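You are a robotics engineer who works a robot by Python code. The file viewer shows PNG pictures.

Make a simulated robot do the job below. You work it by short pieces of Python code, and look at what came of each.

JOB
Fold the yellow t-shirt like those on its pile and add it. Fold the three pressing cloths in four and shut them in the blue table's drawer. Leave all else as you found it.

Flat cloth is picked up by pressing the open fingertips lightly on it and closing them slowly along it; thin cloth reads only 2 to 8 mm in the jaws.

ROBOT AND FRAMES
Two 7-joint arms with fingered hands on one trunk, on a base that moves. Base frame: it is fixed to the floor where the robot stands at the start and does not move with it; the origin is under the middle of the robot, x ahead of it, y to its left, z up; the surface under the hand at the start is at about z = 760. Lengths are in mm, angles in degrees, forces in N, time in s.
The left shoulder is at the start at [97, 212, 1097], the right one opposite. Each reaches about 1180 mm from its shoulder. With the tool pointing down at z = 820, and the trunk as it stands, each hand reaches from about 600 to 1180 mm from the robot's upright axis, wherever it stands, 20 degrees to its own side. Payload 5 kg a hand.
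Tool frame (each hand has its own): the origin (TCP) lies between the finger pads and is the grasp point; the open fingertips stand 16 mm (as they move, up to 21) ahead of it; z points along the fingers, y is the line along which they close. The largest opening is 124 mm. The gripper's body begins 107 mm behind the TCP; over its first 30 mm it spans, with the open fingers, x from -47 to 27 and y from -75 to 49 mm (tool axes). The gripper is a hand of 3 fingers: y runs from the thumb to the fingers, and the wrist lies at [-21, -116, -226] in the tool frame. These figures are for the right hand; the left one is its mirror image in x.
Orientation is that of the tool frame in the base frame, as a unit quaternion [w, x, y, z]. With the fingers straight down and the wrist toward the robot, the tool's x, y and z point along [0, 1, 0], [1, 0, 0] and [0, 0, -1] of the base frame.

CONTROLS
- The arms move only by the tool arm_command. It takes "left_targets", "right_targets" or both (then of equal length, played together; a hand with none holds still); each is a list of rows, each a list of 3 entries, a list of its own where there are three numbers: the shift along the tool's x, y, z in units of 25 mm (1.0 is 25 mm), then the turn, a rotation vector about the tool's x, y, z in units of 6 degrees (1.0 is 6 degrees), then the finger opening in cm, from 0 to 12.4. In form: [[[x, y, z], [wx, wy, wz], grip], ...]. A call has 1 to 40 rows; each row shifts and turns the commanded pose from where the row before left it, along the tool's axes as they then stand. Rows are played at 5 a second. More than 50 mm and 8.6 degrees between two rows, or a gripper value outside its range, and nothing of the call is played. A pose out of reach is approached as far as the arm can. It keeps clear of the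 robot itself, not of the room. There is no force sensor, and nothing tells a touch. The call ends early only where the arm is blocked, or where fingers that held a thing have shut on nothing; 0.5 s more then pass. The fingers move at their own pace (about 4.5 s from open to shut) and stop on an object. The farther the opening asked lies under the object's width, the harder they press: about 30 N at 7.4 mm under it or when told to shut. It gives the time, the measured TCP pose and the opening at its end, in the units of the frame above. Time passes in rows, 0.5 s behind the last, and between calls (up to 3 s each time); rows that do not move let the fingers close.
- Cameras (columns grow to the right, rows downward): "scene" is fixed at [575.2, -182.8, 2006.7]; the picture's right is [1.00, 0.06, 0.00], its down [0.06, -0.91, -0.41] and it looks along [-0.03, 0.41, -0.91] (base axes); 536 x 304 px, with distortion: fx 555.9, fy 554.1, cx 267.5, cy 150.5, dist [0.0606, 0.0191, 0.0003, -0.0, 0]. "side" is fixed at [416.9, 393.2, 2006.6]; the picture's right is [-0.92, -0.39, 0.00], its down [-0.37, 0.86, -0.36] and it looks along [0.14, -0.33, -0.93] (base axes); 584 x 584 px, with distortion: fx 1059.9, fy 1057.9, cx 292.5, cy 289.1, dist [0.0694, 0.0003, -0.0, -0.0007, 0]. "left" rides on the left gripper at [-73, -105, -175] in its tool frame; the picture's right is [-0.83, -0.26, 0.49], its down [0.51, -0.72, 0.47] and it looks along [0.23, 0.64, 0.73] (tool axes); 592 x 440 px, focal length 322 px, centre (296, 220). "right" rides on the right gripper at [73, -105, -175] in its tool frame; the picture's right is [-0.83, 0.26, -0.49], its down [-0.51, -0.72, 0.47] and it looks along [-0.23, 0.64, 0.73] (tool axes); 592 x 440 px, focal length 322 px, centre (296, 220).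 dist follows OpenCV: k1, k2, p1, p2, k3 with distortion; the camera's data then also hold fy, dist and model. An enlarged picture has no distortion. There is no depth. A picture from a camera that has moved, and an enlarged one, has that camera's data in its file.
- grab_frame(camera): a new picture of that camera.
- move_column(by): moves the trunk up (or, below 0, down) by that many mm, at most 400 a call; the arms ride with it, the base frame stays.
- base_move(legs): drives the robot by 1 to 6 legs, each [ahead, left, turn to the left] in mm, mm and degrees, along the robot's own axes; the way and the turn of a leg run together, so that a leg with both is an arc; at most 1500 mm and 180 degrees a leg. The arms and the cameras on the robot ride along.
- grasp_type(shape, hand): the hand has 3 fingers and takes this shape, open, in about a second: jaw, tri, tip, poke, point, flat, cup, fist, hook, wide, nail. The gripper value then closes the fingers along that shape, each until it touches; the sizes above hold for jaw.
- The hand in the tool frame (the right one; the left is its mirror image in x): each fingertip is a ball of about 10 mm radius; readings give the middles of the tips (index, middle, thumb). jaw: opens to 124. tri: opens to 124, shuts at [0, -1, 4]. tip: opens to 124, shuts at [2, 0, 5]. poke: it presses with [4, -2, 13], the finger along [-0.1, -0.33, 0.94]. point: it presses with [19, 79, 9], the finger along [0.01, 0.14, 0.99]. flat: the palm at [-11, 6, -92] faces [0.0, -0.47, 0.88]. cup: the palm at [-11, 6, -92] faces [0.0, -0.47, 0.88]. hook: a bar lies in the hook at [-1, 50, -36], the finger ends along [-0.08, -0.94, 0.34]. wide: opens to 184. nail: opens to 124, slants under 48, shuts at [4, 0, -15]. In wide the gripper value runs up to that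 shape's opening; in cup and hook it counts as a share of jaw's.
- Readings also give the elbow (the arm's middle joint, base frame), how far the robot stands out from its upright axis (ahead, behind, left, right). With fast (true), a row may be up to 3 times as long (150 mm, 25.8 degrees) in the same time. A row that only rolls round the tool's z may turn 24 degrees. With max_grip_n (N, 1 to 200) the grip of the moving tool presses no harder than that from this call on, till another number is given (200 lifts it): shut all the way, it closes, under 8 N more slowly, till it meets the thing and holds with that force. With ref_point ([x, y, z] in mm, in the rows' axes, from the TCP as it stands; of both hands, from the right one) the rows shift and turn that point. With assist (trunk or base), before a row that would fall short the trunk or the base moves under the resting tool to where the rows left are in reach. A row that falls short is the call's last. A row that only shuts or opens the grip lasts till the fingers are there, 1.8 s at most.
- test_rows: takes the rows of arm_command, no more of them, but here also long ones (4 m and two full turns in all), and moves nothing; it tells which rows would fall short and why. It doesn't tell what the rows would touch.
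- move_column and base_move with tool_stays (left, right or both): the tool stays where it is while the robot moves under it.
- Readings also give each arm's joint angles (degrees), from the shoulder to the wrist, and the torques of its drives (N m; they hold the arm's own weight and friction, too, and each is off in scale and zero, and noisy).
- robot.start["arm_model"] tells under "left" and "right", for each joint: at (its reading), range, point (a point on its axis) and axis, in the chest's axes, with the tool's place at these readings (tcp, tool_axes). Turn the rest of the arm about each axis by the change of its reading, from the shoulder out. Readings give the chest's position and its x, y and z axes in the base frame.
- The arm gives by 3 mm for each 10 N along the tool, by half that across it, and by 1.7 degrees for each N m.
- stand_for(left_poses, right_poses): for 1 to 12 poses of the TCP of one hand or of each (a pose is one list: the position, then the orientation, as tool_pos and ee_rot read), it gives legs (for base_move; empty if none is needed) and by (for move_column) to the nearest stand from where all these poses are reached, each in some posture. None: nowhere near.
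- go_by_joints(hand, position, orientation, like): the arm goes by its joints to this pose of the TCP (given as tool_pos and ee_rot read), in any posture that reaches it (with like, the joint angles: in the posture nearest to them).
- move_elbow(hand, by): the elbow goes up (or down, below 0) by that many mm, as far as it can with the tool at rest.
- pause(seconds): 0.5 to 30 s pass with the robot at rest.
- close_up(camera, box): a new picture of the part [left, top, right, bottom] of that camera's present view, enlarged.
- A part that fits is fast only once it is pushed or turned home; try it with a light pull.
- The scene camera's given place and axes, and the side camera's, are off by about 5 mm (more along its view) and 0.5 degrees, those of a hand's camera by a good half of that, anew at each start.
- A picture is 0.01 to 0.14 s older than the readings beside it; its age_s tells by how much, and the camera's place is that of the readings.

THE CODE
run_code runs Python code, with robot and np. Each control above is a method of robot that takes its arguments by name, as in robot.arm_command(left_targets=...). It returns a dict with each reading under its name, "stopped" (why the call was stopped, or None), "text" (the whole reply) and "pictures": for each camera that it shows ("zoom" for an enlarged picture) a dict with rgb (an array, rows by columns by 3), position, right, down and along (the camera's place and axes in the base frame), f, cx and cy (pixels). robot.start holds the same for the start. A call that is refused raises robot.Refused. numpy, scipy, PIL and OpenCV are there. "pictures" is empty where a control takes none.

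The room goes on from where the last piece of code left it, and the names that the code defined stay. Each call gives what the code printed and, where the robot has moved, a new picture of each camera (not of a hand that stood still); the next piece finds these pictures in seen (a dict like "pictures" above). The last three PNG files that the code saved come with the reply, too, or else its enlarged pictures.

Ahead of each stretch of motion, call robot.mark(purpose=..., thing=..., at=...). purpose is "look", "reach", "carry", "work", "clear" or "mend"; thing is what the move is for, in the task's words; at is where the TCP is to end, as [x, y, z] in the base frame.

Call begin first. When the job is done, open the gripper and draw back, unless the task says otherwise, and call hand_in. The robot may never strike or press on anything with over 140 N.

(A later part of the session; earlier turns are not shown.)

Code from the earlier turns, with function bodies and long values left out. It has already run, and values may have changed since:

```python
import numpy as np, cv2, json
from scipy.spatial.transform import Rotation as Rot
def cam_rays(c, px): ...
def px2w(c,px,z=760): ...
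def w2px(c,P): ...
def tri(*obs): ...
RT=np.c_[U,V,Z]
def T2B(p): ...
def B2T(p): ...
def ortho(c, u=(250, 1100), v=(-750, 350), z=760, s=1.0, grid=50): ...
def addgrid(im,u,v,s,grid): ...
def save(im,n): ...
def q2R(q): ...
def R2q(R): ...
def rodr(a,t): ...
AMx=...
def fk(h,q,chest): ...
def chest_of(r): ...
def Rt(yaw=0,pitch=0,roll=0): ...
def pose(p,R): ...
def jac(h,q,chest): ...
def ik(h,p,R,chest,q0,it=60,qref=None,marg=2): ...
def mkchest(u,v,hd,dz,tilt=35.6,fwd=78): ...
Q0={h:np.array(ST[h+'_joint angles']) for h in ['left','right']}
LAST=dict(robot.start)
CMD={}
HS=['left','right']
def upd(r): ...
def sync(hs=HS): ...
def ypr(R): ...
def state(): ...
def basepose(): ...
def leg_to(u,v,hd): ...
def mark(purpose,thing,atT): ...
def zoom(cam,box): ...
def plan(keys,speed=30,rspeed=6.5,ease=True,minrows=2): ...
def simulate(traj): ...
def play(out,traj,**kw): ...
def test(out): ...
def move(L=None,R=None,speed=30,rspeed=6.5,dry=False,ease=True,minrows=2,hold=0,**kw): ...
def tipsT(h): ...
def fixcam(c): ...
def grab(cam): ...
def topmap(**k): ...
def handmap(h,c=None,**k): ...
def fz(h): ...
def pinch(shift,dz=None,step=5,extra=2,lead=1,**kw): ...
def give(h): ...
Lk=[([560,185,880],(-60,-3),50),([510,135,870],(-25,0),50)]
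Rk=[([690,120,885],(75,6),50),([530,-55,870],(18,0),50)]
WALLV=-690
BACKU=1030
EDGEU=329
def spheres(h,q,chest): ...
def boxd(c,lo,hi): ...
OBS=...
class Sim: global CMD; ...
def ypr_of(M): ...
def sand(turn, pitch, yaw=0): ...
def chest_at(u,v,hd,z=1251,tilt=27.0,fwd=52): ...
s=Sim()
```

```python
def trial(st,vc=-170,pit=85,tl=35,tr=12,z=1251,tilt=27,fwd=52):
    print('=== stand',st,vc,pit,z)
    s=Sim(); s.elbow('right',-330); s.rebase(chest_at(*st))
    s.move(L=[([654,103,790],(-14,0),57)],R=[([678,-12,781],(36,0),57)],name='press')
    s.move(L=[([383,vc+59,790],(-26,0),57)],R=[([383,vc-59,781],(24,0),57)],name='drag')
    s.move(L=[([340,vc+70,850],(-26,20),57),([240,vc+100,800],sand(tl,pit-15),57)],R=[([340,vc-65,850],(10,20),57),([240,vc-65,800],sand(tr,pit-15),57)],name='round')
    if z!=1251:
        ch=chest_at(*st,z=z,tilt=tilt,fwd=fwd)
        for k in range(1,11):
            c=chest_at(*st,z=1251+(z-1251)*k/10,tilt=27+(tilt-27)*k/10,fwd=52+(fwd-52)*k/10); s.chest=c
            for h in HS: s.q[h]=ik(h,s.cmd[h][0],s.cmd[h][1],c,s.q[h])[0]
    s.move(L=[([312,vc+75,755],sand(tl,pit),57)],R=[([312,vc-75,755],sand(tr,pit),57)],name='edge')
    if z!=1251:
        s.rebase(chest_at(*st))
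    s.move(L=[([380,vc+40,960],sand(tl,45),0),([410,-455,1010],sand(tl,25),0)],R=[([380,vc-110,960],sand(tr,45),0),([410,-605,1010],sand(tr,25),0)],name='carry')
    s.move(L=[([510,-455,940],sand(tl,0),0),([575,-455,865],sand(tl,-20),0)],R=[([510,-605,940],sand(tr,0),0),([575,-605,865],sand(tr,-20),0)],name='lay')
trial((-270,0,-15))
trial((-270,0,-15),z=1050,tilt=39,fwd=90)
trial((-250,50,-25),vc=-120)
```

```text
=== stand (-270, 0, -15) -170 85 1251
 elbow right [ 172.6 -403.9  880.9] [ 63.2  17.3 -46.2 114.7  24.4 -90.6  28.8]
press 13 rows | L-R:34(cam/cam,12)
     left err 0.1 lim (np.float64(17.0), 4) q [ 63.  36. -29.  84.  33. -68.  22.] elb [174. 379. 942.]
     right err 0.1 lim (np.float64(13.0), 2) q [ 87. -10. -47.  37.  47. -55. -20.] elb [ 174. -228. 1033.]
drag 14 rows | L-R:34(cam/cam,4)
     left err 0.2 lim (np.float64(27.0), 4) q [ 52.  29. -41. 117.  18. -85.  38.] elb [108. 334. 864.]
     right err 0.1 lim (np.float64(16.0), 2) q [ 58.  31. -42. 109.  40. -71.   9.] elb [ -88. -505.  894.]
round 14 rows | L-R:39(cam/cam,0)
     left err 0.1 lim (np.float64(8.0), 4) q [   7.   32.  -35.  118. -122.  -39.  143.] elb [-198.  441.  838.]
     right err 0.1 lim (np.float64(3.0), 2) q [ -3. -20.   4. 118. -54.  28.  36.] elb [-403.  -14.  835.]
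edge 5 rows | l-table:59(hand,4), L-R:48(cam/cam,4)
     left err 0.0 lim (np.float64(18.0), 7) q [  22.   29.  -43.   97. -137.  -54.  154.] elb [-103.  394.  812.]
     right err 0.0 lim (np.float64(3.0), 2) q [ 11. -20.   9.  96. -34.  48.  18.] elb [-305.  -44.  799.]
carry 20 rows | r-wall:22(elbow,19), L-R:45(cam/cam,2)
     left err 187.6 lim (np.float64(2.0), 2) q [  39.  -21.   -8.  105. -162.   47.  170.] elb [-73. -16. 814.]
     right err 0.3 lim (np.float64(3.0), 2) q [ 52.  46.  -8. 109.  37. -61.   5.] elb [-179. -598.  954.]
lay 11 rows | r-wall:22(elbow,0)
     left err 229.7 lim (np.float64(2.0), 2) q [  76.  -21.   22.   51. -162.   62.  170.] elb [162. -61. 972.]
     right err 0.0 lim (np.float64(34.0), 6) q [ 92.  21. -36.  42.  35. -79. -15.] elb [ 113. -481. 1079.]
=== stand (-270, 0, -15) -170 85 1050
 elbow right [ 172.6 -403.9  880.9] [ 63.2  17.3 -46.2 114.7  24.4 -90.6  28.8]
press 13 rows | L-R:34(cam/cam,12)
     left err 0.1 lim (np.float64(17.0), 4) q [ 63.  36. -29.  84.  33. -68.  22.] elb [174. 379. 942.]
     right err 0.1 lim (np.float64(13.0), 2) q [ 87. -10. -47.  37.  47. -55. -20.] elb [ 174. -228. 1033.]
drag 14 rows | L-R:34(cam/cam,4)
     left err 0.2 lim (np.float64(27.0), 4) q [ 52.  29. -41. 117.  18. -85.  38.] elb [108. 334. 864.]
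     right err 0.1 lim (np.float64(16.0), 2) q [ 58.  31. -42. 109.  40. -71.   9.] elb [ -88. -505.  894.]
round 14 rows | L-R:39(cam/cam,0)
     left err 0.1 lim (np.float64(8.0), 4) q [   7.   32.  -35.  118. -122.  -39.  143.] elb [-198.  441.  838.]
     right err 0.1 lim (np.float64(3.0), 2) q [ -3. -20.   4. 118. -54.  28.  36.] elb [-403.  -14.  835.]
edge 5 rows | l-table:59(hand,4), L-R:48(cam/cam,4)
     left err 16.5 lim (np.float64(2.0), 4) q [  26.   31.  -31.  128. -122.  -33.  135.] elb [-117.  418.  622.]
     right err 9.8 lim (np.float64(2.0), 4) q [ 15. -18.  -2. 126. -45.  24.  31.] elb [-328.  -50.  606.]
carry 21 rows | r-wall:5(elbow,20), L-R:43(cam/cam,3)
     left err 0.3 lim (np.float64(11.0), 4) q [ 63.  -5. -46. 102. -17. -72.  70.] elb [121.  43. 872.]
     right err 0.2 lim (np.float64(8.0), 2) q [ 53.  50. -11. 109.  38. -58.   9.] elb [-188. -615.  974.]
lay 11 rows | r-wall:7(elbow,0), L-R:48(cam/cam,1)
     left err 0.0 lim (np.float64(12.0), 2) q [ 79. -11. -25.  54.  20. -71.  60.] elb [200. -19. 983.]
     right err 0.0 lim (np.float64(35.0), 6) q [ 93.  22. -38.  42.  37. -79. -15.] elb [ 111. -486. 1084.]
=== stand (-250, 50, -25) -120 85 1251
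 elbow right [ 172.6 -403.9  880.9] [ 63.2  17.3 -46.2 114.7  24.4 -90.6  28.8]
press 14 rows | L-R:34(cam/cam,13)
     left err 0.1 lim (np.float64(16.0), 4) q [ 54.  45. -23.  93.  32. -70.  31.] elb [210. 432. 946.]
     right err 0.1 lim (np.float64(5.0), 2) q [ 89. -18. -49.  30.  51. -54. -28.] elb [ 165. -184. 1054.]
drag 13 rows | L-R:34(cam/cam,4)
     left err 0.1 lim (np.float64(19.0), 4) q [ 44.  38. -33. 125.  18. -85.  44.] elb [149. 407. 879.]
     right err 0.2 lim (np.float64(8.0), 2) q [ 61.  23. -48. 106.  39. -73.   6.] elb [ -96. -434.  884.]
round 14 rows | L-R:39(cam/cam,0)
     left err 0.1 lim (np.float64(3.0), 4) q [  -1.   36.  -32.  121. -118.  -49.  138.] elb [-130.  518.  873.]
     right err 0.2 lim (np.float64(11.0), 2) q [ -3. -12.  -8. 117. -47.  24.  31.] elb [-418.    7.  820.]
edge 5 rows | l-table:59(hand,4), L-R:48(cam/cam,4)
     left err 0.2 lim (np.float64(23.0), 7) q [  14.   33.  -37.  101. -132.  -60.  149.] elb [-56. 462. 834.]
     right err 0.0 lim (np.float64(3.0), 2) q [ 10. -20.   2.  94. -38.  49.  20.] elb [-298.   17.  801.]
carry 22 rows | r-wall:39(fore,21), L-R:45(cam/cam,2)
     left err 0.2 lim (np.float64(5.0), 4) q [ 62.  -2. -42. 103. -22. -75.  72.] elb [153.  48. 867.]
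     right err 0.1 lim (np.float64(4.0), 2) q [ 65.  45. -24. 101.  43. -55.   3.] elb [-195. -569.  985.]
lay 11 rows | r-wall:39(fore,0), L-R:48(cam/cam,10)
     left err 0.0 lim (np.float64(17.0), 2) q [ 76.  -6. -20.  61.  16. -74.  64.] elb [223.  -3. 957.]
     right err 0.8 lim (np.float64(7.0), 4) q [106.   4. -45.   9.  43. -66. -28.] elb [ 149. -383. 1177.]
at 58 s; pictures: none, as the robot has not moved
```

```python
def dirv(a): return np.array([np.cos(np.radians(a)),np.sin(np.radians(a)),0])
def pair(c,hd,sp=123,pit=0,spl=15,rl=10,g=0,tw=0):
    c=np.array(c,float); n=dirv(hd+90)
    return (list(c+n*sp/2),(hd+tw-spl,pit,-rl),g),(list(c-n*sp/2),(hd+tw+spl,pit,rl),g)
def pairs(lst): 
    return [a for a,b in lst],[b for a,b in lst]
def trial(st,z=1251,tilt=27,fwd=52,eb=-290,st2=None):
    print('=== stand',st,z,st2)
    s=Sim(); s.elbow('right',eb); s.rebase(chest_at(*st,z=z,tilt=tilt,fwd=fwd))
    L,R=pairs([pair([640,-40,880],70,sp=150,pit=8),pair([674,-45,790],102,pit=8)]); s.move(L=L,R=R,name='reach')
    L,R=pairs([pair([660,20,900],100,pit=5),pair([650,60,1010],85,pit=10),pair([620,-50,1020],20,pit=15)]); s.move(L=L,R=R,name='lift')
    if st2: s.rebase(chest_at(*st2,z=z,tilt=tilt,fwd=fwd))
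    L,R=pairs([pair([540,-250,1020],-60,pit=15),pair([492,-400,1015],-88,pit=15)]); s.move(L=L,R=R,name='carry')
    L,R=pairs([pair([496,-520,990],-88,pit=10),pair([499,-605,870],-88,pit=8)]); s.move(L=L,R=R,name='lay')
trial((-60,-60,-15))
trial((-30,-100,-25))
trial((-60,-30,-5),st2=(-100,-130,-35))
```

```text
=== stand (-60, -60, -15) 1251 None
 elbow right [ 194.1 -446.   921.9] [ 69.7  22.4 -54.2 114.7  29.1 -86.7  36.4]
reach 20 rows | l-table:43(elbow,9), L-R:-57(wrist/fore,19)
     left err 0.1 lim (np.float64(2.0), 6) q [  42.  -18.   -7.  102.  -68. -113.   87.] elb [168. -61. 813.]
     right err 19.5 lim (np.float64(9.0), 2) q [ 94. -14. -59.  22.  91. -97. -95.] elb [ 404. -249. 1083.]
lift 20 rows | l-table:45(elbow,19), r-wall:14(elbow,19), L-R:-43(wrist/fore,2)
     left err 0.3 lim (np.float64(2.0), 4) q [  46.  -10.    8.  141.  -15. -105.    4.] elb [224.  -2. 809.]
     right err 13.3 lim (np.float64(2.0), 2) q [ 129.   32. -110.  111.   61.  -27.   56.] elb [ 298. -606. 1320.]
carry 20 rows | l-table:12(elbow,8), r-wall:-33(elbow,19), L-R:44(fore/cam,19)
     left err 0.2 lim (np.float64(2.0), 6) q [  67.  -15.  -10.   92.   51. -111.  -37.] elb [342. -84. 914.]
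     right err 0.2 lim (np.float64(3.0), 6) q [ 138.   40. -120.  140.   60. -112.  159.] elb [ 232. -653. 1366.]
lay 11 rows | l-wall:37(hand,10), r-wall:-70(elbow,1), L-R:45(fore/cam,0)
     left err 0.2 lim (np.float64(2.0), 2) q [ 77. -21. -26.  53.  48. -83. -46.] elb [ 362. -146.  985.]
     right err 0.2 lim (np.float64(4.0), 4) q [ 134.   65. -135.  128.   34.  -85.  138.] elb [  56. -749. 1282.]
=== stand (-30, -100, -25) 1251 None
 elbow right [ 194.1 -446.   921.9] [ 69.7  22.4 -54.2 114.7  29.1 -86.7  36.4]
reach 22 rows | r-wall:25(elbow,0), L-R:-34(wrist/fore,21)
     left err 79.0 lim (np.float64(2.0), 4) q [  95.   50.  -95.  114.   59. -113.  170.] elb [ 548.  243. 1115.]
     right err 72.8 lim (np.float64(2.0), 2) q [ 97. -21. -83.  21. 113. -89. -95.] elb [ 401. -309. 1098.]
lift 20 rows | L-R:-30(wrist/fore,0)
     left err 89.7 lim (np.float64(2.0), 4) q [ 95.  91. -75. 142.  32. -80. 100.] elb [ 353.  483. 1239.]
     right err 80.5 lim (np.float64(2.0), 2) q [ 159.   -4. -141.  109.  138.   15.   10.] elb [ 306. -430. 1537.]
carry 20 rows | r-wall:28(elbow,19), L-R:40(thumb/hand,5)
     left err 82.2 lim (np.float64(2.0), 4) q [ 91.  41. -62. 107.  99. -58. -18.] elb [ 564.  179. 1093.]
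     right err 428.3 lim (np.float64(2.0), 1) q [ 150.   17. -127.  139.   71.  -98.  170.] elb [ 263. -592. 1477.]
lay 11 rows | l-wall:37(hand,10), r-wall:-70(elbow,4)
     left err 0.1 lim (np.float64(38.0), 2) q [ 92.  15. -72.  76.  91. -56. -25.] elb [ 552.  -41. 1054.]
     right err 0.2 lim (np.float64(2.0), 3) q [ 140.   42. -145.  129.   40.  -80.  152.] elb [ 133. -746. 1362.]
=== stand (-60, -30, -5) 1251 (-100, -130, -35)
 elbow right [ 194.1 -446.   921.9] [ 69.7  22.4 -54.2 114.7  29.1 -86.7  36.4]
reach 19 rows | l-table:59(elbow,7), L-R:-41(wrist/fore,18)
     left err 15.3 lim (np.float64(2.0), 2) q [  44.  -21.  -19.   93.  -67. -113.   92.] elb [172. -21. 828.]
     right err 0.1 lim (np.float64(17.0), 6) q [ 92.   1. -57.  33.  94. -98. -91.] elb [ 433. -266. 1055.]
lift 20 rows | L-R:-41(wrist/fore,0)
     left err 34.1 lim (np.float64(2.0), 2) q [  46.  -14.   -8.  135.  -18. -102.    9.] elb [205.  40. 817.]
     right err 0.0 lim (np.float64(17.0), 6) q [ 75.  38. -42. 117.  57. -67.  23.] elb [ 275. -549. 1000.]
carry 18 rows | l-table:-5(elbow,6), r-wall:-70(elbow,0)
     left err 0.3 lim (np.float64(2.0), 6) q [  62.   12.    5.  105.   67. -111.  -29.] elb [380. -84. 879.]
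     right err 0.2 lim (np.float64(2.0), 6) q [ 130.   10. -107.  123.   60. -113.  152.] elb [ 191. -652. 1337.]
lay 11 rows | l-table:51(elbow,0), l-wall:37(hand,10), r-wall:-70(elbow,2), L-R:56(fore/cam,10)
     left err 0.3 lim (np.float64(4.0), 6) q [ 68.   3. -12.  78.  52. -93. -41.] elb [ 365. -178.  902.]
     right err 0.2 lim (np.float64(4.0), 6) q [ 122.   31. -119.  116.   41.  -88.  138.] elb [  60. -767. 1265.]
at 58 s; pictures: none, as the robot has not moved
```

```python
def family(h,p,R,chest,q0):
    q,e,_=ik(h,p,R,chest,q0,it=120)
    if e>1: return []
    out=[q]
    for sg in (1,-1):
        qq=q.copy(); prev=None
        for i in range(25):
            n=np.linalg.svd(jac(h,qq,chest)[2])[2][-1]
            if prev is None: n=n*sg
            elif n@prev<0: n=-n
            prev=n; q2,e,_=ik(h,p,R,chest,qq+6*n,it=8,marg=5)
            if e>1 or np.linalg.norm(q2-qq)<2: break
            qq=q2; out.append(qq)
    return out
def clear1(h,q,chest,obs=('table','wall','pile')):
    sp=[x for x in spheres(h,q,chest) if x[0] in('upper','elbow','fore','wrist')]
    return min(boxd(c,*OBS[o])-r for n,c,r in sp for o in obs)
import itertools,time
t0=time.time()
for st in [(-100,50,-30),(-50,50,-45),(-150,0,-30),(-50,0,-60),(-200,-50,-20)]:
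  for z,tilt,fwd in [(1251,27,52),(1370,18,25)]:
    ch=chest_at(*st,z=z,tilt=tilt,fwd=fwd); line=[]
    for tw in (0,25):
      for c,pit in (([492,-400,1015],20),([499,-605,870],10)):
        a,b=pair(c,-88,pit=pit,tw=tw)
        for h,k in (('left',a),('right',b)):
            F=family(h,T2B(k[0]),Rt(*k[1]),ch,Q0[h]); cl=np.array([clear1(h,q,ch) for q in F])
            line.append('%s%4.0f/%2d'%(h[0],cl.max(),(cl>25).sum()) if len(F) else h[0]+'  --   ')
      line.append('|')
    print(st,z,' '.join(line))
print(time.time()-t0)
```

```text
(-100, 50, -30) 1251 l 351/38 r 163/14 l 166/30 r 155/25 | l 358/38 r 233/27 l 187/34 r 101/25 |
(-100, 50, -30) 1370 l 351/38 r 145/16 l  --    r 155/34 | l 358/38 r 297/34 l 187/33 r 101/30 |
(-50, 50, -45) 1251 l 351/36 r 260/18 l 166/40 r 155/29 | l 358/33 r 239/31 l 187/38 r 101/26 |
(-50, 50, -45) 1370 l 351/41 r 280/18 l 166/40 r 155/40 | l 358/40 r 302/42 l 187/39 r 101/37 |
(-150, 0, -30) 1251 l 350/37 r 190/13 l 166/34 r 155/20 | l 358/39 r 234/23 l 187/36 r 101/20 |
(-150, 0, -30) 1370 l 350/39 r 158/15 l  --    r 155/25 | l 358/39 r 295/27 l 187/36 r 101/23 |
(-50, 0, -60) 1251 l 351/29 r 261/15 l 166/46 r 155/25 | l 358/27 r 242/29 l 187/35 r 101/23 |
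(-50, 0, -60) 1370 l 351/37 r 207/20 l 166/47 r 155/37 | l 358/43 r 302/41 l 187/43 r 101/32 |
(-200, -50, -20) 1251 l 351/35 r 153/ 9 l  --    r 155/18 | l 358/38 r  64/ 3 l 187/32 r 101/17 |
(-200, -50, -20) 1370 l 351/36 r 140/11 l  --    r 155/21 | l 358/38 r 294/22 l  --    r 101/20 |
2.446115016937256
at 58 s; pictures: none, as the robot has not moved
```

```python
def trial(st,hdc=-45,C=(545,-130),z=1251,tilt=27,fwd=52,tw=0,eb=None):
    print('=== stand',st,hdc,C,z)
    s=Sim(); s.elbow('right',-300)
    s.move(R=[([420,-200,890],(0,0),42)],name='park')
    s.move(L=[([620,80,860],(20,0),100),([655,48,790],(38,0),100)],name='press')
    s.move(L=[([C[0],C[1],790],(38-102+hdc,0),100)],name='turn')
    s.move(L=[([C[0],C[1]+20,880],(-80,0),100)],name='up')
    s.rebase(chest_at(*st,z=z,tilt=tilt,fwd=fwd))
    if eb: s.elbow('right',eb)
    c=np.array([C[0],C[1],790])-dirv(hdc)*85
    L,R=pairs([pair(c+[0,0,80],hdc,sp=170,pit=8,tw=tw),pair(c,hdc,pit=8,tw=tw)]); s.move(L=L,R=R,name='reach')
    L,R=pairs([pair(c+dirv(hdc)*50+[0,0,130],hdc,pit=10,tw=tw),pair(c+dirv(hdc)*190+[0,0,225],hdc-15,pit=20,tw=tw),pair([492,-400,1015],-88,pit=20,tw=tw+10)]); s.move(L=L,R=R,name='carry')
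    L,R=pairs([pair([496,-520,990],-88,pit=12,tw=tw+10),pair([499,-605,870],-88,pit=8,tw=tw+10)]); s.move(L=L,R=R,name='lay')
trial((-70,50,-38))
trial((-120,50,-35))
trial((-120,80,-40),C=(520,-130),hdc=-55)
```

```text
=== stand (-70, 50, -38) -45 (545, -130) 1251
 elbow right [ 188.4 -435.7  910.3] [ 67.9  21.2 -52.  114.7  27.9 -87.8  34.5]
park 8 rows | 
     right err 0.1 lim (np.float64(9.0), 4) q [ 57.  37. -43. 135.  26. -97.  49.] elb [  75. -542.  913.]
press 12 rows | 
     left err 0.3 lim (np.float64(9.0), 6) q [  59.   23.  -35.  100.   -1. -106.   74.] elb [262. 299. 875.]
turn 25 rows | 
     left err 0.2 lim (np.float64(10.0), 6) q [ 74.  29. -55.  91.  82. -77. -53.] elb [339. 324. 963.]
up 6 rows | 
     left err 0.2 lim (np.float64(38.0), 4) q [ 74.  35. -50. 106.  69. -73. -16.] elb [330. 374. 982.]
reach 18 rows | 
     left err 0.2 lim (np.float64(12.0), 4) q [ 27.  83. -34. 128.  38. -26.  45.] elb [ 430.  528. 1166.]
     right err 0.3 lim (np.float64(7.0), 4) q [ 52.  13. -67. 123.  -8. -91.  66.] elb [ -27. -351.  818.]
carry 21 rows | 
     left err 0.2 lim (np.float64(12.0), 4) q [ 78.  37. -42. 102.  78. -59.  -5.] elb [ 536.  187. 1012.]
     right err 0.3 lim (np.float64(2.0), 6) q [  60.   13.  -39.  129.  -18. -113.   57.] elb [  26. -399.  863.]
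lay 11 rows | l-wall:41(hand,10), r-wall:29(hand,10)
     left err 0.2 lim (np.float64(34.0), 2) q [ 88.  11. -54.  61.  73. -58. -19.] elb [ 487.  -41. 1027.]
     right err 0.1 lim (np.float64(3.0), 6) q [ 54.  21. -21. 107.   3. -87.  51.] elb [ -61. -432.  856.]
=== stand (-120, 50, -35) -45 (545, -130) 1251
 elbow right [ 188.4 -435.7  910.3] [ 67.9  21.2 -52.  114.7  27.9 -87.8  34.5]
park 8 rows | 
     right err 0.1 lim (np.float64(9.0), 4) q [ 57.  37. -43. 135.  26. -97.  49.] elb [  75. -542.  913.]
press 12 rows | 
     left err 0.3 lim (np.float64(9.0), 6) q [  59.   23.  -35.  100.   -1. -106.   74.] elb [262. 299. 875.]
turn 25 rows | 
     left err 0.2 lim (np.float64(10.0), 6) q [ 74.  29. -55.  91.  82. -77. -53.] elb [339. 324. 963.]
up 6 rows | 
     left err 0.2 lim (np.float64(38.0), 4) q [ 74.  35. -50. 106.  69. -73. -16.] elb [330. 374. 982.]
reach 17 rows | 
     left err 0.3 lim (np.float64(20.0), 4) q [ 31.  74. -29. 121.  58. -33.  21.] elb [ 355.  532. 1096.]
     right err 0.3 lim (np.float64(9.0), 4) q [ 54.  12. -65. 118.  -6. -90.  67.] elb [ -33. -350.  827.]
carry 21 rows | 
     left err 0.2 lim (np.float64(20.0), 4) q [ 80.  32. -41.  93.  81. -62. -13.] elb [ 480.  173. 1014.]
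     right err 0.2 lim (np.float64(2.0), 6) q [  65.   16.  -42.  124.  -14. -113.   64.] elb [  10. -428.  892.]
lay 11 rows | l-wall:41(hand,10), r-wall:29(hand,10)
     left err 0.3 lim (np.float64(27.0), 2) q [ 91.   4. -52.  46.  77. -59. -30.] elb [ 423.  -66. 1055.]
     right err 0.1 lim (np.float64(3.0), 6) q [ 59.  25. -26. 103.   5. -86.  57.] elb [ -80. -465.  883.]
=== stand (-120, 80, -40) -55 (520, -130) 1251
 elbow right [ 188.4 -435.7  910.3] [ 67.9  21.2 -52.  114.7  27.9 -87.8  34.5]
park 8 rows | 
     right err 0.1 lim (np.float64(9.0), 4) q [ 57.  37. -43. 135.  26. -97.  49.] elb [  75. -542.  913.]
press 12 rows | 
     left err 0.3 lim (np.float64(9.0), 6) q [  59.   23.  -35.  100.   -1. -106.   74.] elb [262. 299. 875.]
turn 26 rows | 
     left err 0.2 lim (np.float64(10.0), 6) q [ 75.  29. -56.  91.  86. -81. -60.] elb [342. 321. 965.]
up 8 rows | L-R:40(hand/hand,4)
     left err 0.2 lim (np.float64(34.0), 4) q [ 73.  36. -51. 110.  68. -73. -14.] elb [323. 383. 979.]
reach 18 rows | L-R:54(hand/hand,0)
     left err 0.3 lim (np.float64(22.0), 4) q [ 32.  79. -32. 120.  71. -27.   8.] elb [ 399.  530. 1138.]
     right err 0.2 lim (np.float64(8.0), 4) q [ 54.   8. -69. 117. -11. -96.  73.] elb [ -48. -301.  822.]
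carry 20 rows | 
     left err 0.2 lim (np.float64(21.0), 4) q [ 80.  36. -40.  93.  80. -60. -11.] elb [ 495.  180. 1020.]
     right err 0.3 lim (np.float64(5.0), 6) q [  70.   16.  -46.  120.   -9. -109.   67.] elb [ -14. -426.  917.]
lay 11 rows | l-wall:41(hand,10), r-wall:29(hand,10)
     left err 0.3 lim (np.float64(30.0), 2) q [ 92.   7. -50.  45.  77. -58. -29.] elb [ 429.  -63. 1059.]
     right err 0.1 lim (np.float64(7.0), 6) q [ 65.  24. -33.  97.   9. -82.  59.] elb [ -91. -456.  911.]
at 58 s; pictures: none, as the robot has not moved
```

```python
def jointpath(h,qb,n=8):
    qa=np.array(LAST[h+'_joint angles']);ch=chest_of(LAST)
    for t in np.linspace(0,1,n):
        q=qa+(qb-qa)*t;p,R,pts=fk(h,q,ch); print(B2T(p).round(),B2T(pts[3]).round(),'clear',round(clear1(h,q,ch)))
qb,e,_=ik('right',T2B([430,-200,900]),Rt(-10,0),chest_of(LAST),[57,30,-35,135,20,-97,49]);print(qb,e)
jointpath('right',qb)
```

```text
[  55.5   30.3  -39.1  134.    17.8 -106.5   50.8] 0.0534501557328247
[530. -55. 869.] [ 292. -517. 1212.] clear 103
[511. -29. 878.] [ 285. -515. 1155.] clear 105
[498. -19. 891.] [ 269. -513. 1099.] clear 107
[489. -26. 904.] [ 247. -510. 1047.] clear 110
[482. -50. 913.] [ 217. -507.  998.] clear 113
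[472. -89. 916.] [ 180. -503.  953.] clear 117
[ 456. -140.  911.] [ 137. -499.  914.] clear 121
[ 430. -200.  900.] [  88. -495.  881.] clear 125
at 58 s; pictures: none, as the robot has not moved
```

```python
def joints(h,p,a,like):
    r=robot.go_by_joints(hand=h,position=[float(x) for x in T2B(p)],orientation=R2q(Rt(*a)),like=[float(x) for x in like]); upd(r)
    CMD[h][0]=T2B(p);CMD[h][1]=Rt(*a)
    if r['stopped']: sync([h])
    return r
mark('clear','yellow t-shirt',[430,-200,900])
joints('right',[430,-200,900],(-10,0),qb)
mark('reach','yellow t-shirt',[655,48,790])
move(L=[([610,85,865],(15,0),100),([655,48,825],(38,0),100),([655,48,790],(38,0.5),100)],speed=[25,20,9],rspeed=7)
state()
save(fz('left'),'a.png')
```

```text
left T [655.2  48.1 789.8] ypr [38.2  0.4  0.2] err [ 0.2  0.1 -0.2] w 99.6 elb [261.9 298.3 875.9] tipz [774.9 774.9 776.9]
    q [  58.9   22.8  -35.5  100.2   -0.9 -106.2   74.7] tq [37.1  6.3 12.7  9.1 -1.   0.5  0.2]
right T [ 429.7 -199.8  900.2] ypr [-10.  -0.   0.] err [-0.3  0.2  0.2] w 48.6 elb [ 100.1 -527.5  915. ] tipz [885.1 885.6 886. ]
    q [  60.1   34.7  -44.8  134.    21.5 -104.3   57. ] tq [29.7  7.  10.5  7.8 -0.8  1.2  0.1]
at 65 s; pictures: scene, right, left, side, a.png
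```

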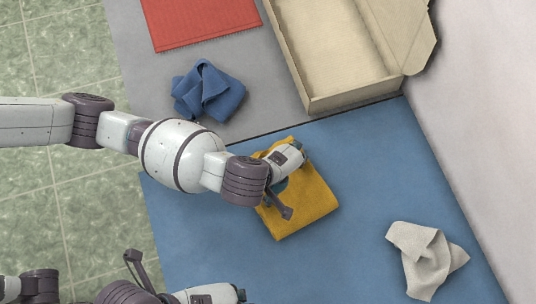

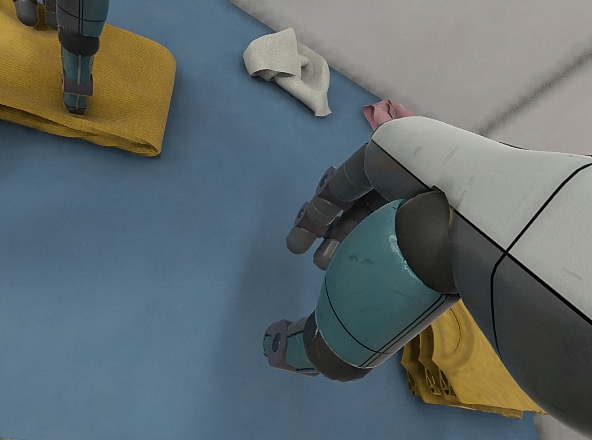

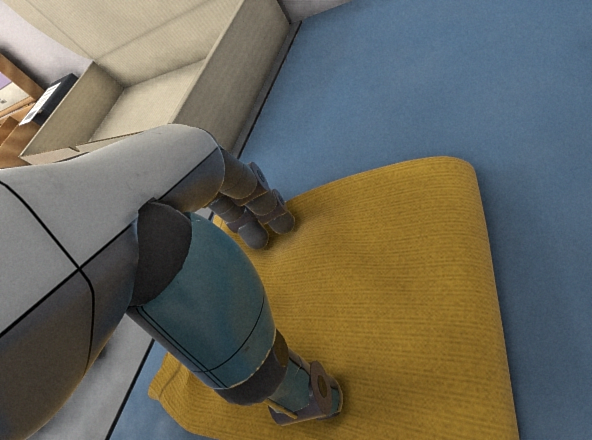

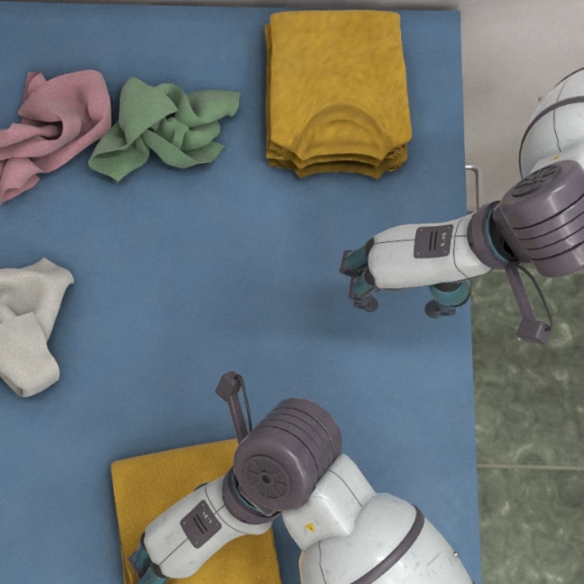

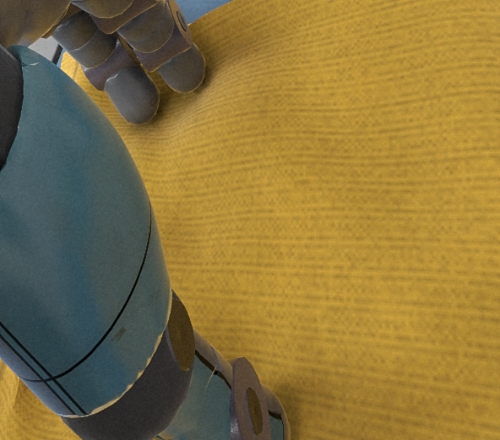

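```python
mark('carry','yellow t-shirt',[635,10,786])
move(L=[([655,48,786],(38,2),100)],speed=4)
state()
move(L=[([635,10,786],(3,2),100)],speed=12,rspeed=5)
state()
save(ortho(fixcam(zoom('scene',[210,130,380,290])),u=(450,850),v=(-200,220),s=2.2,z=780,grid=25),'a.png')
```

```text
left T [655.2  48.3 788. ] ypr [38.   1.9  0. ] err [0.2 0.3 2. ] w 100.5 elb [259.5 300.5 875. ] tipz [774.9 774.6 772.5]
    q [  58.5   23.   -36.2  100.5   -2.3 -105.5   75.1] tq [33.6  6.2 11.8  8.5 -0.9  0.3  0. ]
right T [ 429.3 -199.8  900.3] ypr [-10.    0.2  -0. ] err [-0.7  0.2  0.3] w 48.6 elb [ 100.1 -527.5  914.1] tipz [885.3 885.8 886. ]
    q [  60.1   34.7  -44.8  134.    21.5 -104.3   57. ] tq [29.4  6.3 11.1  7.8 -0.9  1.   0.2]
left T [635.5  11.  787.4] ypr [3.2 2.  0.1] err [0.5 1.  1.4] w 81.9 elb [247.  361.4 890.1] tipz [774.  774.5 771.9]
    q [ 57.2  30.8 -39.5 107.2  11.7 -86.6  53.9] tq [30.   8.9 12.5  8.6 -0.5  0.7  0.1]
right T [ 429.5 -199.8  900.3] ypr [-10.  -0.   0.] err [-0.5  0.2  0.3] w 48.6 elb [ 100.2 -527.3  915. ] tipz [885.2 885.7 886.1]
    q [  60.1   34.7  -44.8  134.    21.5 -104.3   57. ] tq [29.8  6.1 10.7  8.3 -0.9  1.1  0.1]
at 70 s; pictures: scene, left, side, a.png
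```

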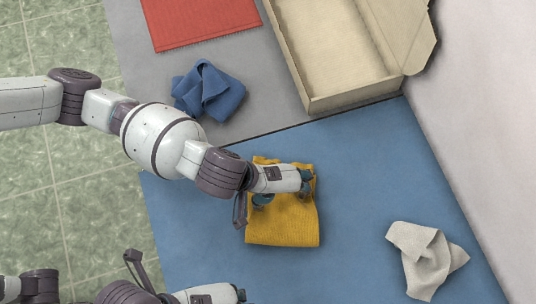

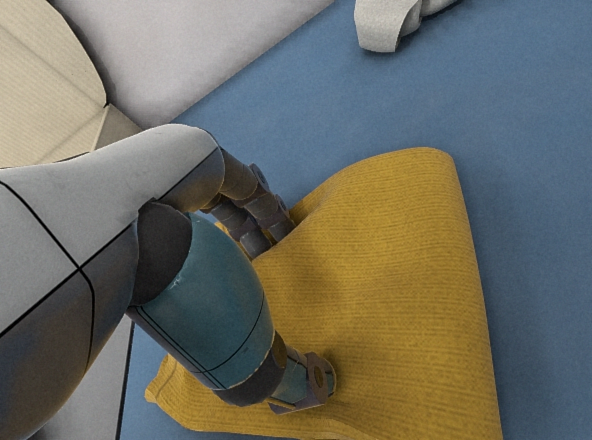

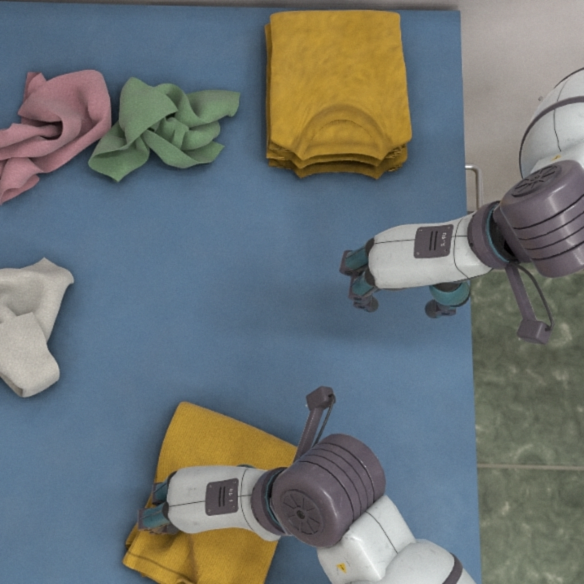

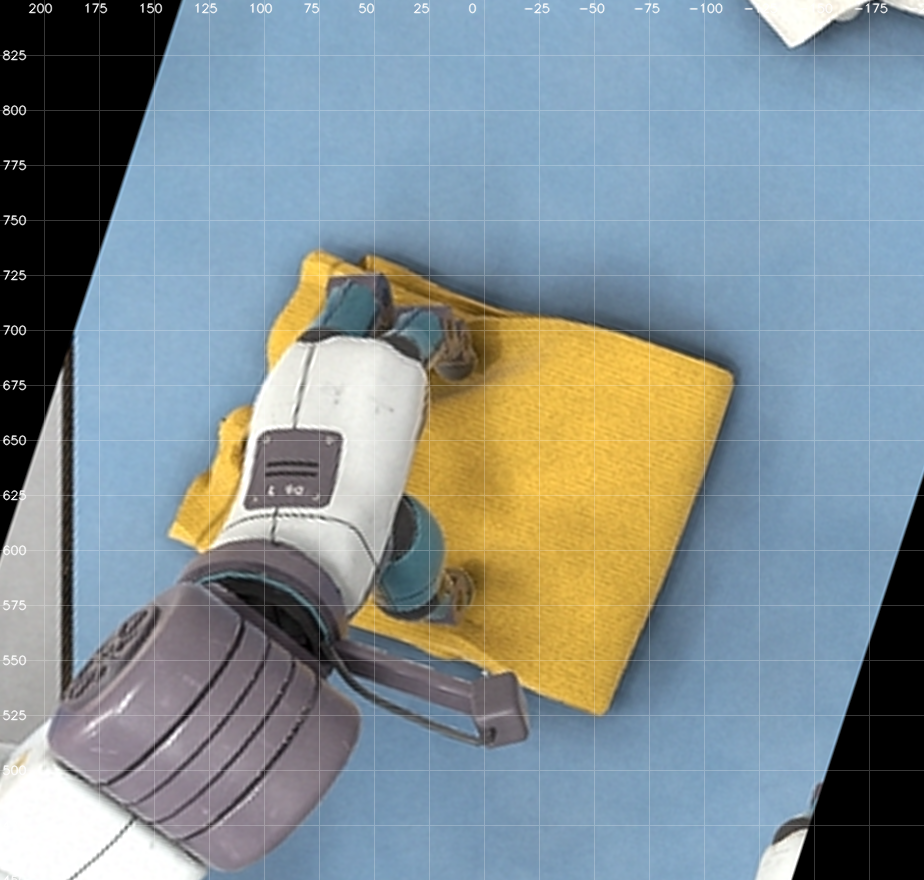

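```python
print(LAST['left_fingertips'])
mark('carry','yellow t-shirt',[560,-105,787])
move(L=[([634,-10,787.3],(-10,2),100),([622,-65,787.3],(-48,2),100),([590,-95,787],(-85,2),100),([560,-105,787],(-114,2),100)],speed=14,rspeed=6)
state(); print(LAST['left_fingertips'])
save(ortho(fixcam(zoom('scene',[200,160,380,304])),u=(380,780),v=(-320,100),s=2.2,z=780,grid=25),'a.png')
```

```text
[[-9.1, 50.9, 5.2], [14.7, 50.0, 4.7], [0.1, -53.0, 3.6]]
left T [ 560.5 -104.1  788.6] ypr [-114.2    1.9    0.2] err [0.5 0.9 1.6] w 72.0 elb [341.2 332.5 971.9] tipz [774.5 775.2 773. ]
    q [ 75.2  30.  -54.2  86.9  87.9 -78.7 -62.5] tq [40.1  6.1 16.1  6.3  0.9  0.3  0.1]
right T [ 429.6 -199.7  900.3] ypr [-10.  -0.   0.] err [-0.4  0.3  0.3] w 48.6 elb [ 100.2 -527.3  915. ] tipz [885.2 885.7 886.1]
    q [  60.1   34.7  -44.8  134.    21.4 -104.3   57. ] tq [28.5  7.4 10.9  7.8 -0.7  1.1  0.1]
[[-7.7, 44.8, 5.6], [15.3, 44.5, 5.0], [0.0, -48.0, 4.0]]
at 75 s; pictures: scene, left, side, a.png
```

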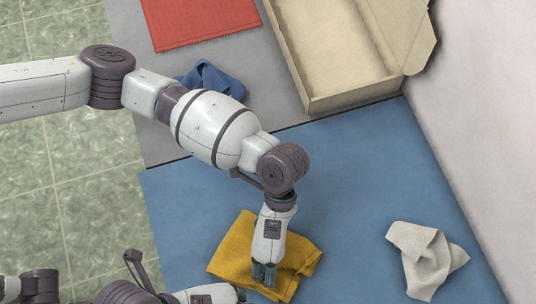

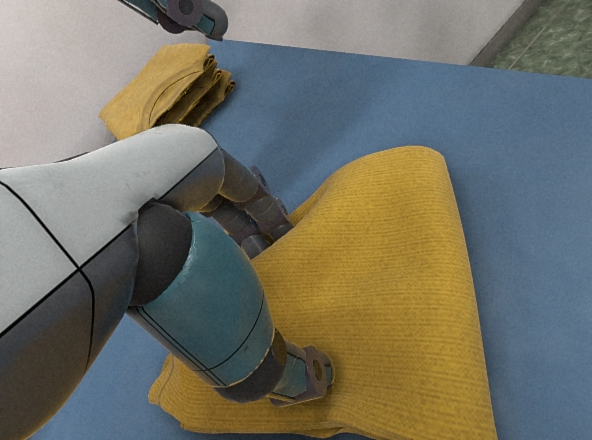

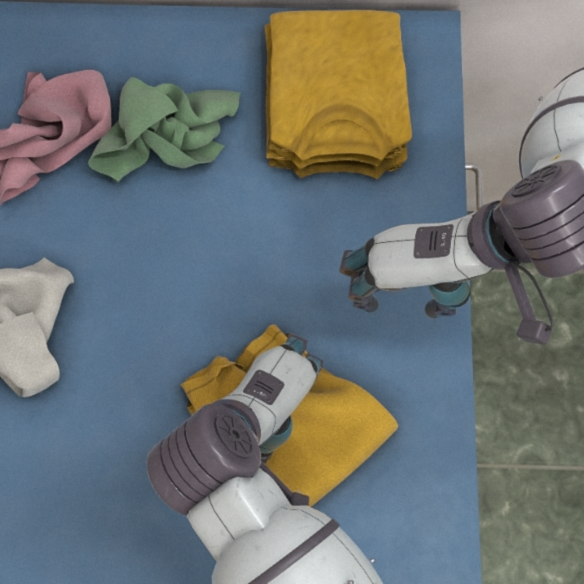

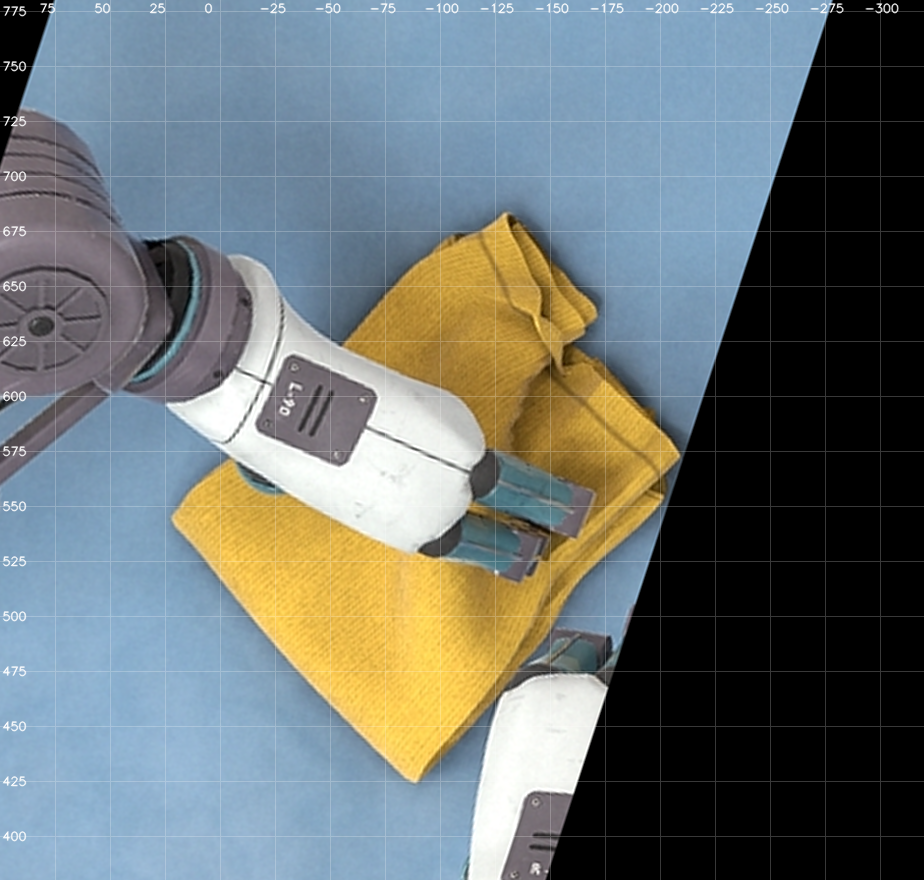

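```python
mark('clear','yellow t-shirt',[545,-40,885])
move(L=[([560,-105,791],(-114,1),104),([560,-105,795],(-114,1),104),([560,-100,830],(-108,1),104),([545,-30,885],(-75,4),42)],speed=[1.5,2,20,25])
state()
mark('reach','yellow t-shirt',[545,-30,885])
r=robot.base_move(legs=[leg_to(-120,60,-37)],tool_stays='both'); upd(r); sync(); state(); print(basepose())
save(topmap(u=(380,780),v=(-320,100),s=2.2,z=780,grid=25),'a.png')
```

```text
left T [545.5 -29.7 884.3] ypr [-74.8   3.9   0.1] err [ 0.5  0.3 -0.7] w 43.8 elb [ 284.7  456.1 1001.1] tipz [871.8 871.6 869.3]
    q [ 69.9  45.9 -46.6 111.4  73.6 -65.9 -16.5] tq [36.2 12.1 18.1  6.8  0.3  1.4  0.3]
right T [ 429.8 -199.9  900.1] ypr [-10.  -0.   0.] err [-0.2  0.1  0.1] w 48.6 elb [ 100.1 -527.3  913.9] tipz [885.  885.5 885.9]
    q [  60.2   34.7  -44.8  134.    21.5 -104.4   57. ] tq [29.4  6.4 10.1  6.8 -0.7  1.   0.1]
left T [546.7 -30.7 884.2] ypr [-75.3   4.1   0.1] err [0. 0. 0.] w 43.2 elb [ 398.3  519.5 1158.1] tipz [871.8 872.3 869.1]
    q [ 46.4  80.3 -33.6 124.2  73.2 -42.7   1.8] tq [19.8 25.2 18.7  3.6  0.1  1.6  0.1]
right T [ 430.2 -201.2  899.5] ypr [-9.9 -0.  -0.2] err [0. 0. 0.] w 48.6 elb [   7.7 -441.1  912. ] tipz [884.4 884.9 885.3]
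    q [ 69.5  16.9 -56.9 120.8  24.7 -96.1  42.5] tq [35.  -3.5 11.6  8.4 -0.6  1.4  0.1]
[-119.5   58.2  -37.3]
at 82 s; pictures: scene, left, side, a.png
```

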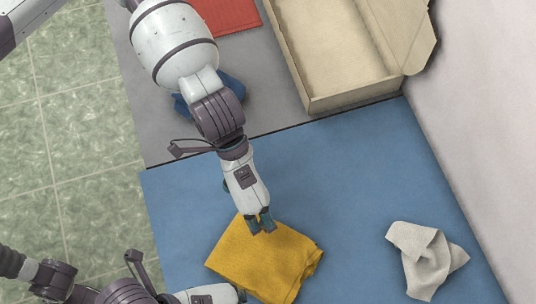

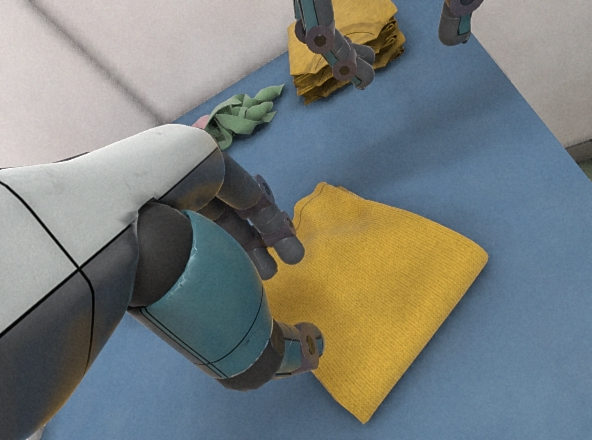

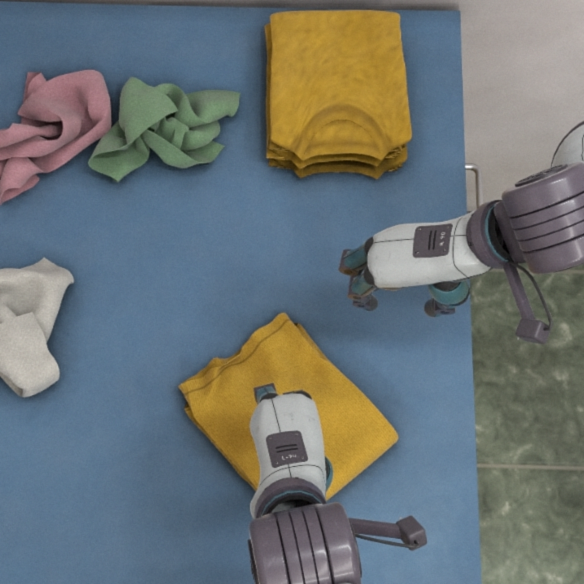

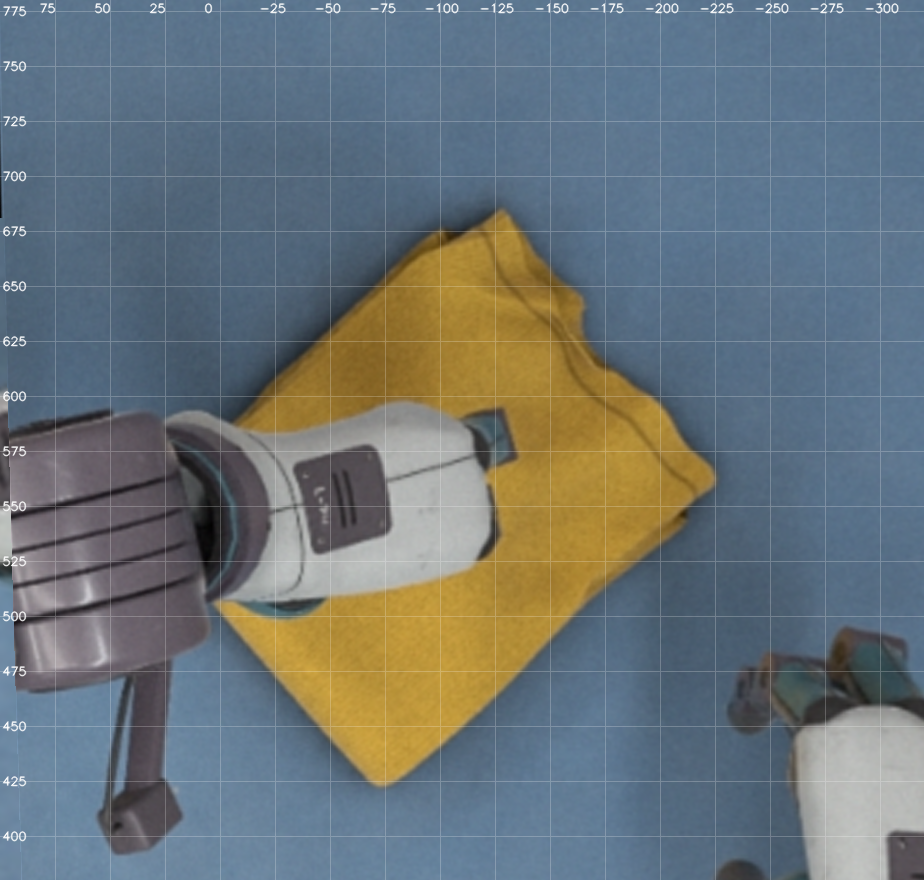

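```python
cl=grab('left')
A=B2T(px2w(cl,[[489,257]],772))[0];B=B2T(px2w(cl,[[368,424]],772))[0];print(A,B,np.linalg.norm(A-B),np.degrees(np.arctan2(*(B-A)[[1,0]])))
save(handmap('left',z=775,half=150,s=2.4,ctr=[520,-50]),'a.png')
hdc=np.degrees(np.arctan2(*(B-A)[[1,0]]))-90
c=(A+B)/2+dirv(hdc)*11; c[2]=782
print(hdc,c)
s=Sim()
L,R=pairs([pair(c+[0,0,70],hdc,sp=170,pit=8),pair(c,hdc,sp=132,pit=8)]); s.move(L=L,R=R,name='reach')
L,R=pairs([pair(c+dirv(hdc)*60+[0,0,130],hdc,pit=14),pair(c+dirv(hdc)*200+[0,0,225],hdc-15,pit=28),pair([492,-400,1015],-88,pit=28,tw=10)]); s.move(L=L,R=R,name='carry')
L,R=pairs([pair([496,-520,990],-88,pit=24,tw=10),pair([499,-605,870],-88,pit=10,tw=10)]); s.move(L=L,R=R,name='lay')
```

```text
[425.  -72.3 772. ] [547.6  38.2 772. ] 164.93316906932097 42.02784259525016
-47.97215740474984 [493.7 -25.2 782. ]
reach 9 rows | 
     left err 0.3 lim (np.float64(20.0), 4) q [ 35.  85. -40. 119.  68. -19.  15.] elb [ 381.  541. 1185.]
     right err 0.2 lim (np.float64(13.0), 6) q [ 56.   7. -71. 115.  -9. -93.  73.] elb [ -12. -322.  829.]
carry 22 rows | 
     left err 0.3 lim (np.float64(21.0), 4) q [ 78.  38. -44.  96.  85. -49. -14.] elb [ 489.  211. 1017.]
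     right err 0.3 lim (np.float64(4.0), 6) q [  69.   19.  -52.  124.  -17. -111.   71.] elb [  -9. -457.  918.]
lay 11 rows | l-wall:44(hand,10), r-wall:32(hand,10)
     left err 0.0 lim (np.float64(31.0), 2) q [ 92.   8. -56.  50.  81. -55. -28.] elb [ 442.  -49. 1056.]
     right err 0.3 lim (np.float64(6.0), 6) q [ 64.  31. -37. 102.   9. -84.  66.] elb [-102. -501.  923.]
at 82 s; pictures: a.png
```

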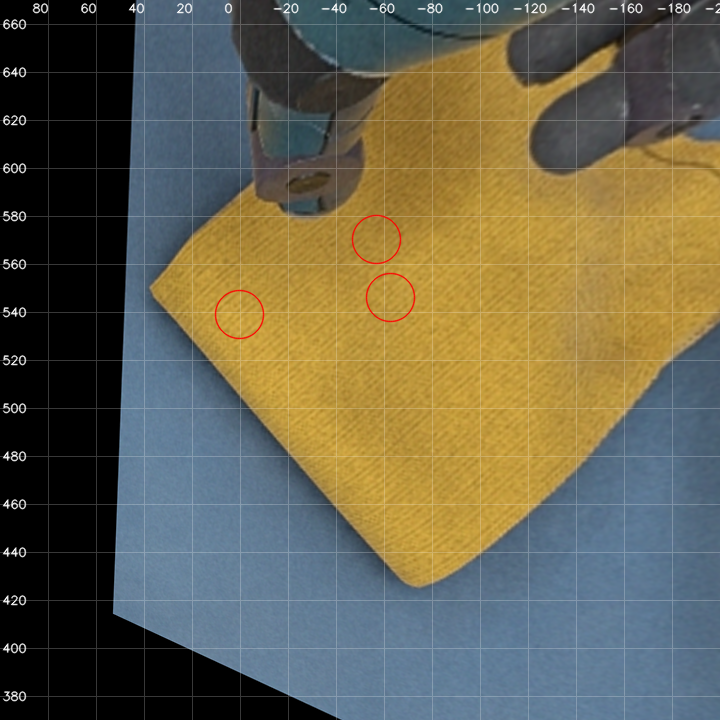

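```python
mark('reach','yellow t-shirt',list(c))
a1=pair(c+[0,0,75],hdc,sp=160,pit=8,rl=7,g=42); a2=pair(c+[0,0,28],hdc,sp=126,pit=8,rl=7,g=42)
L,R=pairs([a1,a2]); move(L=L,R=R,speed=[28,16]); state()
save(np.hstack([handmap('left',z=776),handmap('right',z=772)]),'b.png')
```

```text
left T [540.2  16.  809.5] ypr [-63.2   8.2  -7.1] err [-0.3 -1.  -0.5] w 43.2 elb [ 380.9  543.7 1204.9] tipz [800.3 797.7 792.1]
    q [ 35.9  87.7 -39.9 122.7  60.3 -20.6  22.5] tq [17.3 28.  17.5  4.8 -0.1  1.7  0.1]
right T [446.7 -67.9 810. ] ypr [-32.9   7.9   7.2] err [-0.2 -0.5  0. ] w 42.3 elb [  12.7 -319.4  840.1] tipz [800.  797.1 791.1]
    q [ 58.5   5.2 -71.  115.3  -8.1 -98.3  70.2] tq [ 27.  -12.2   8.7  11.7  -1.    1.2   0.2]
at 85 s; pictures: scene, right, left, side, b.png
```

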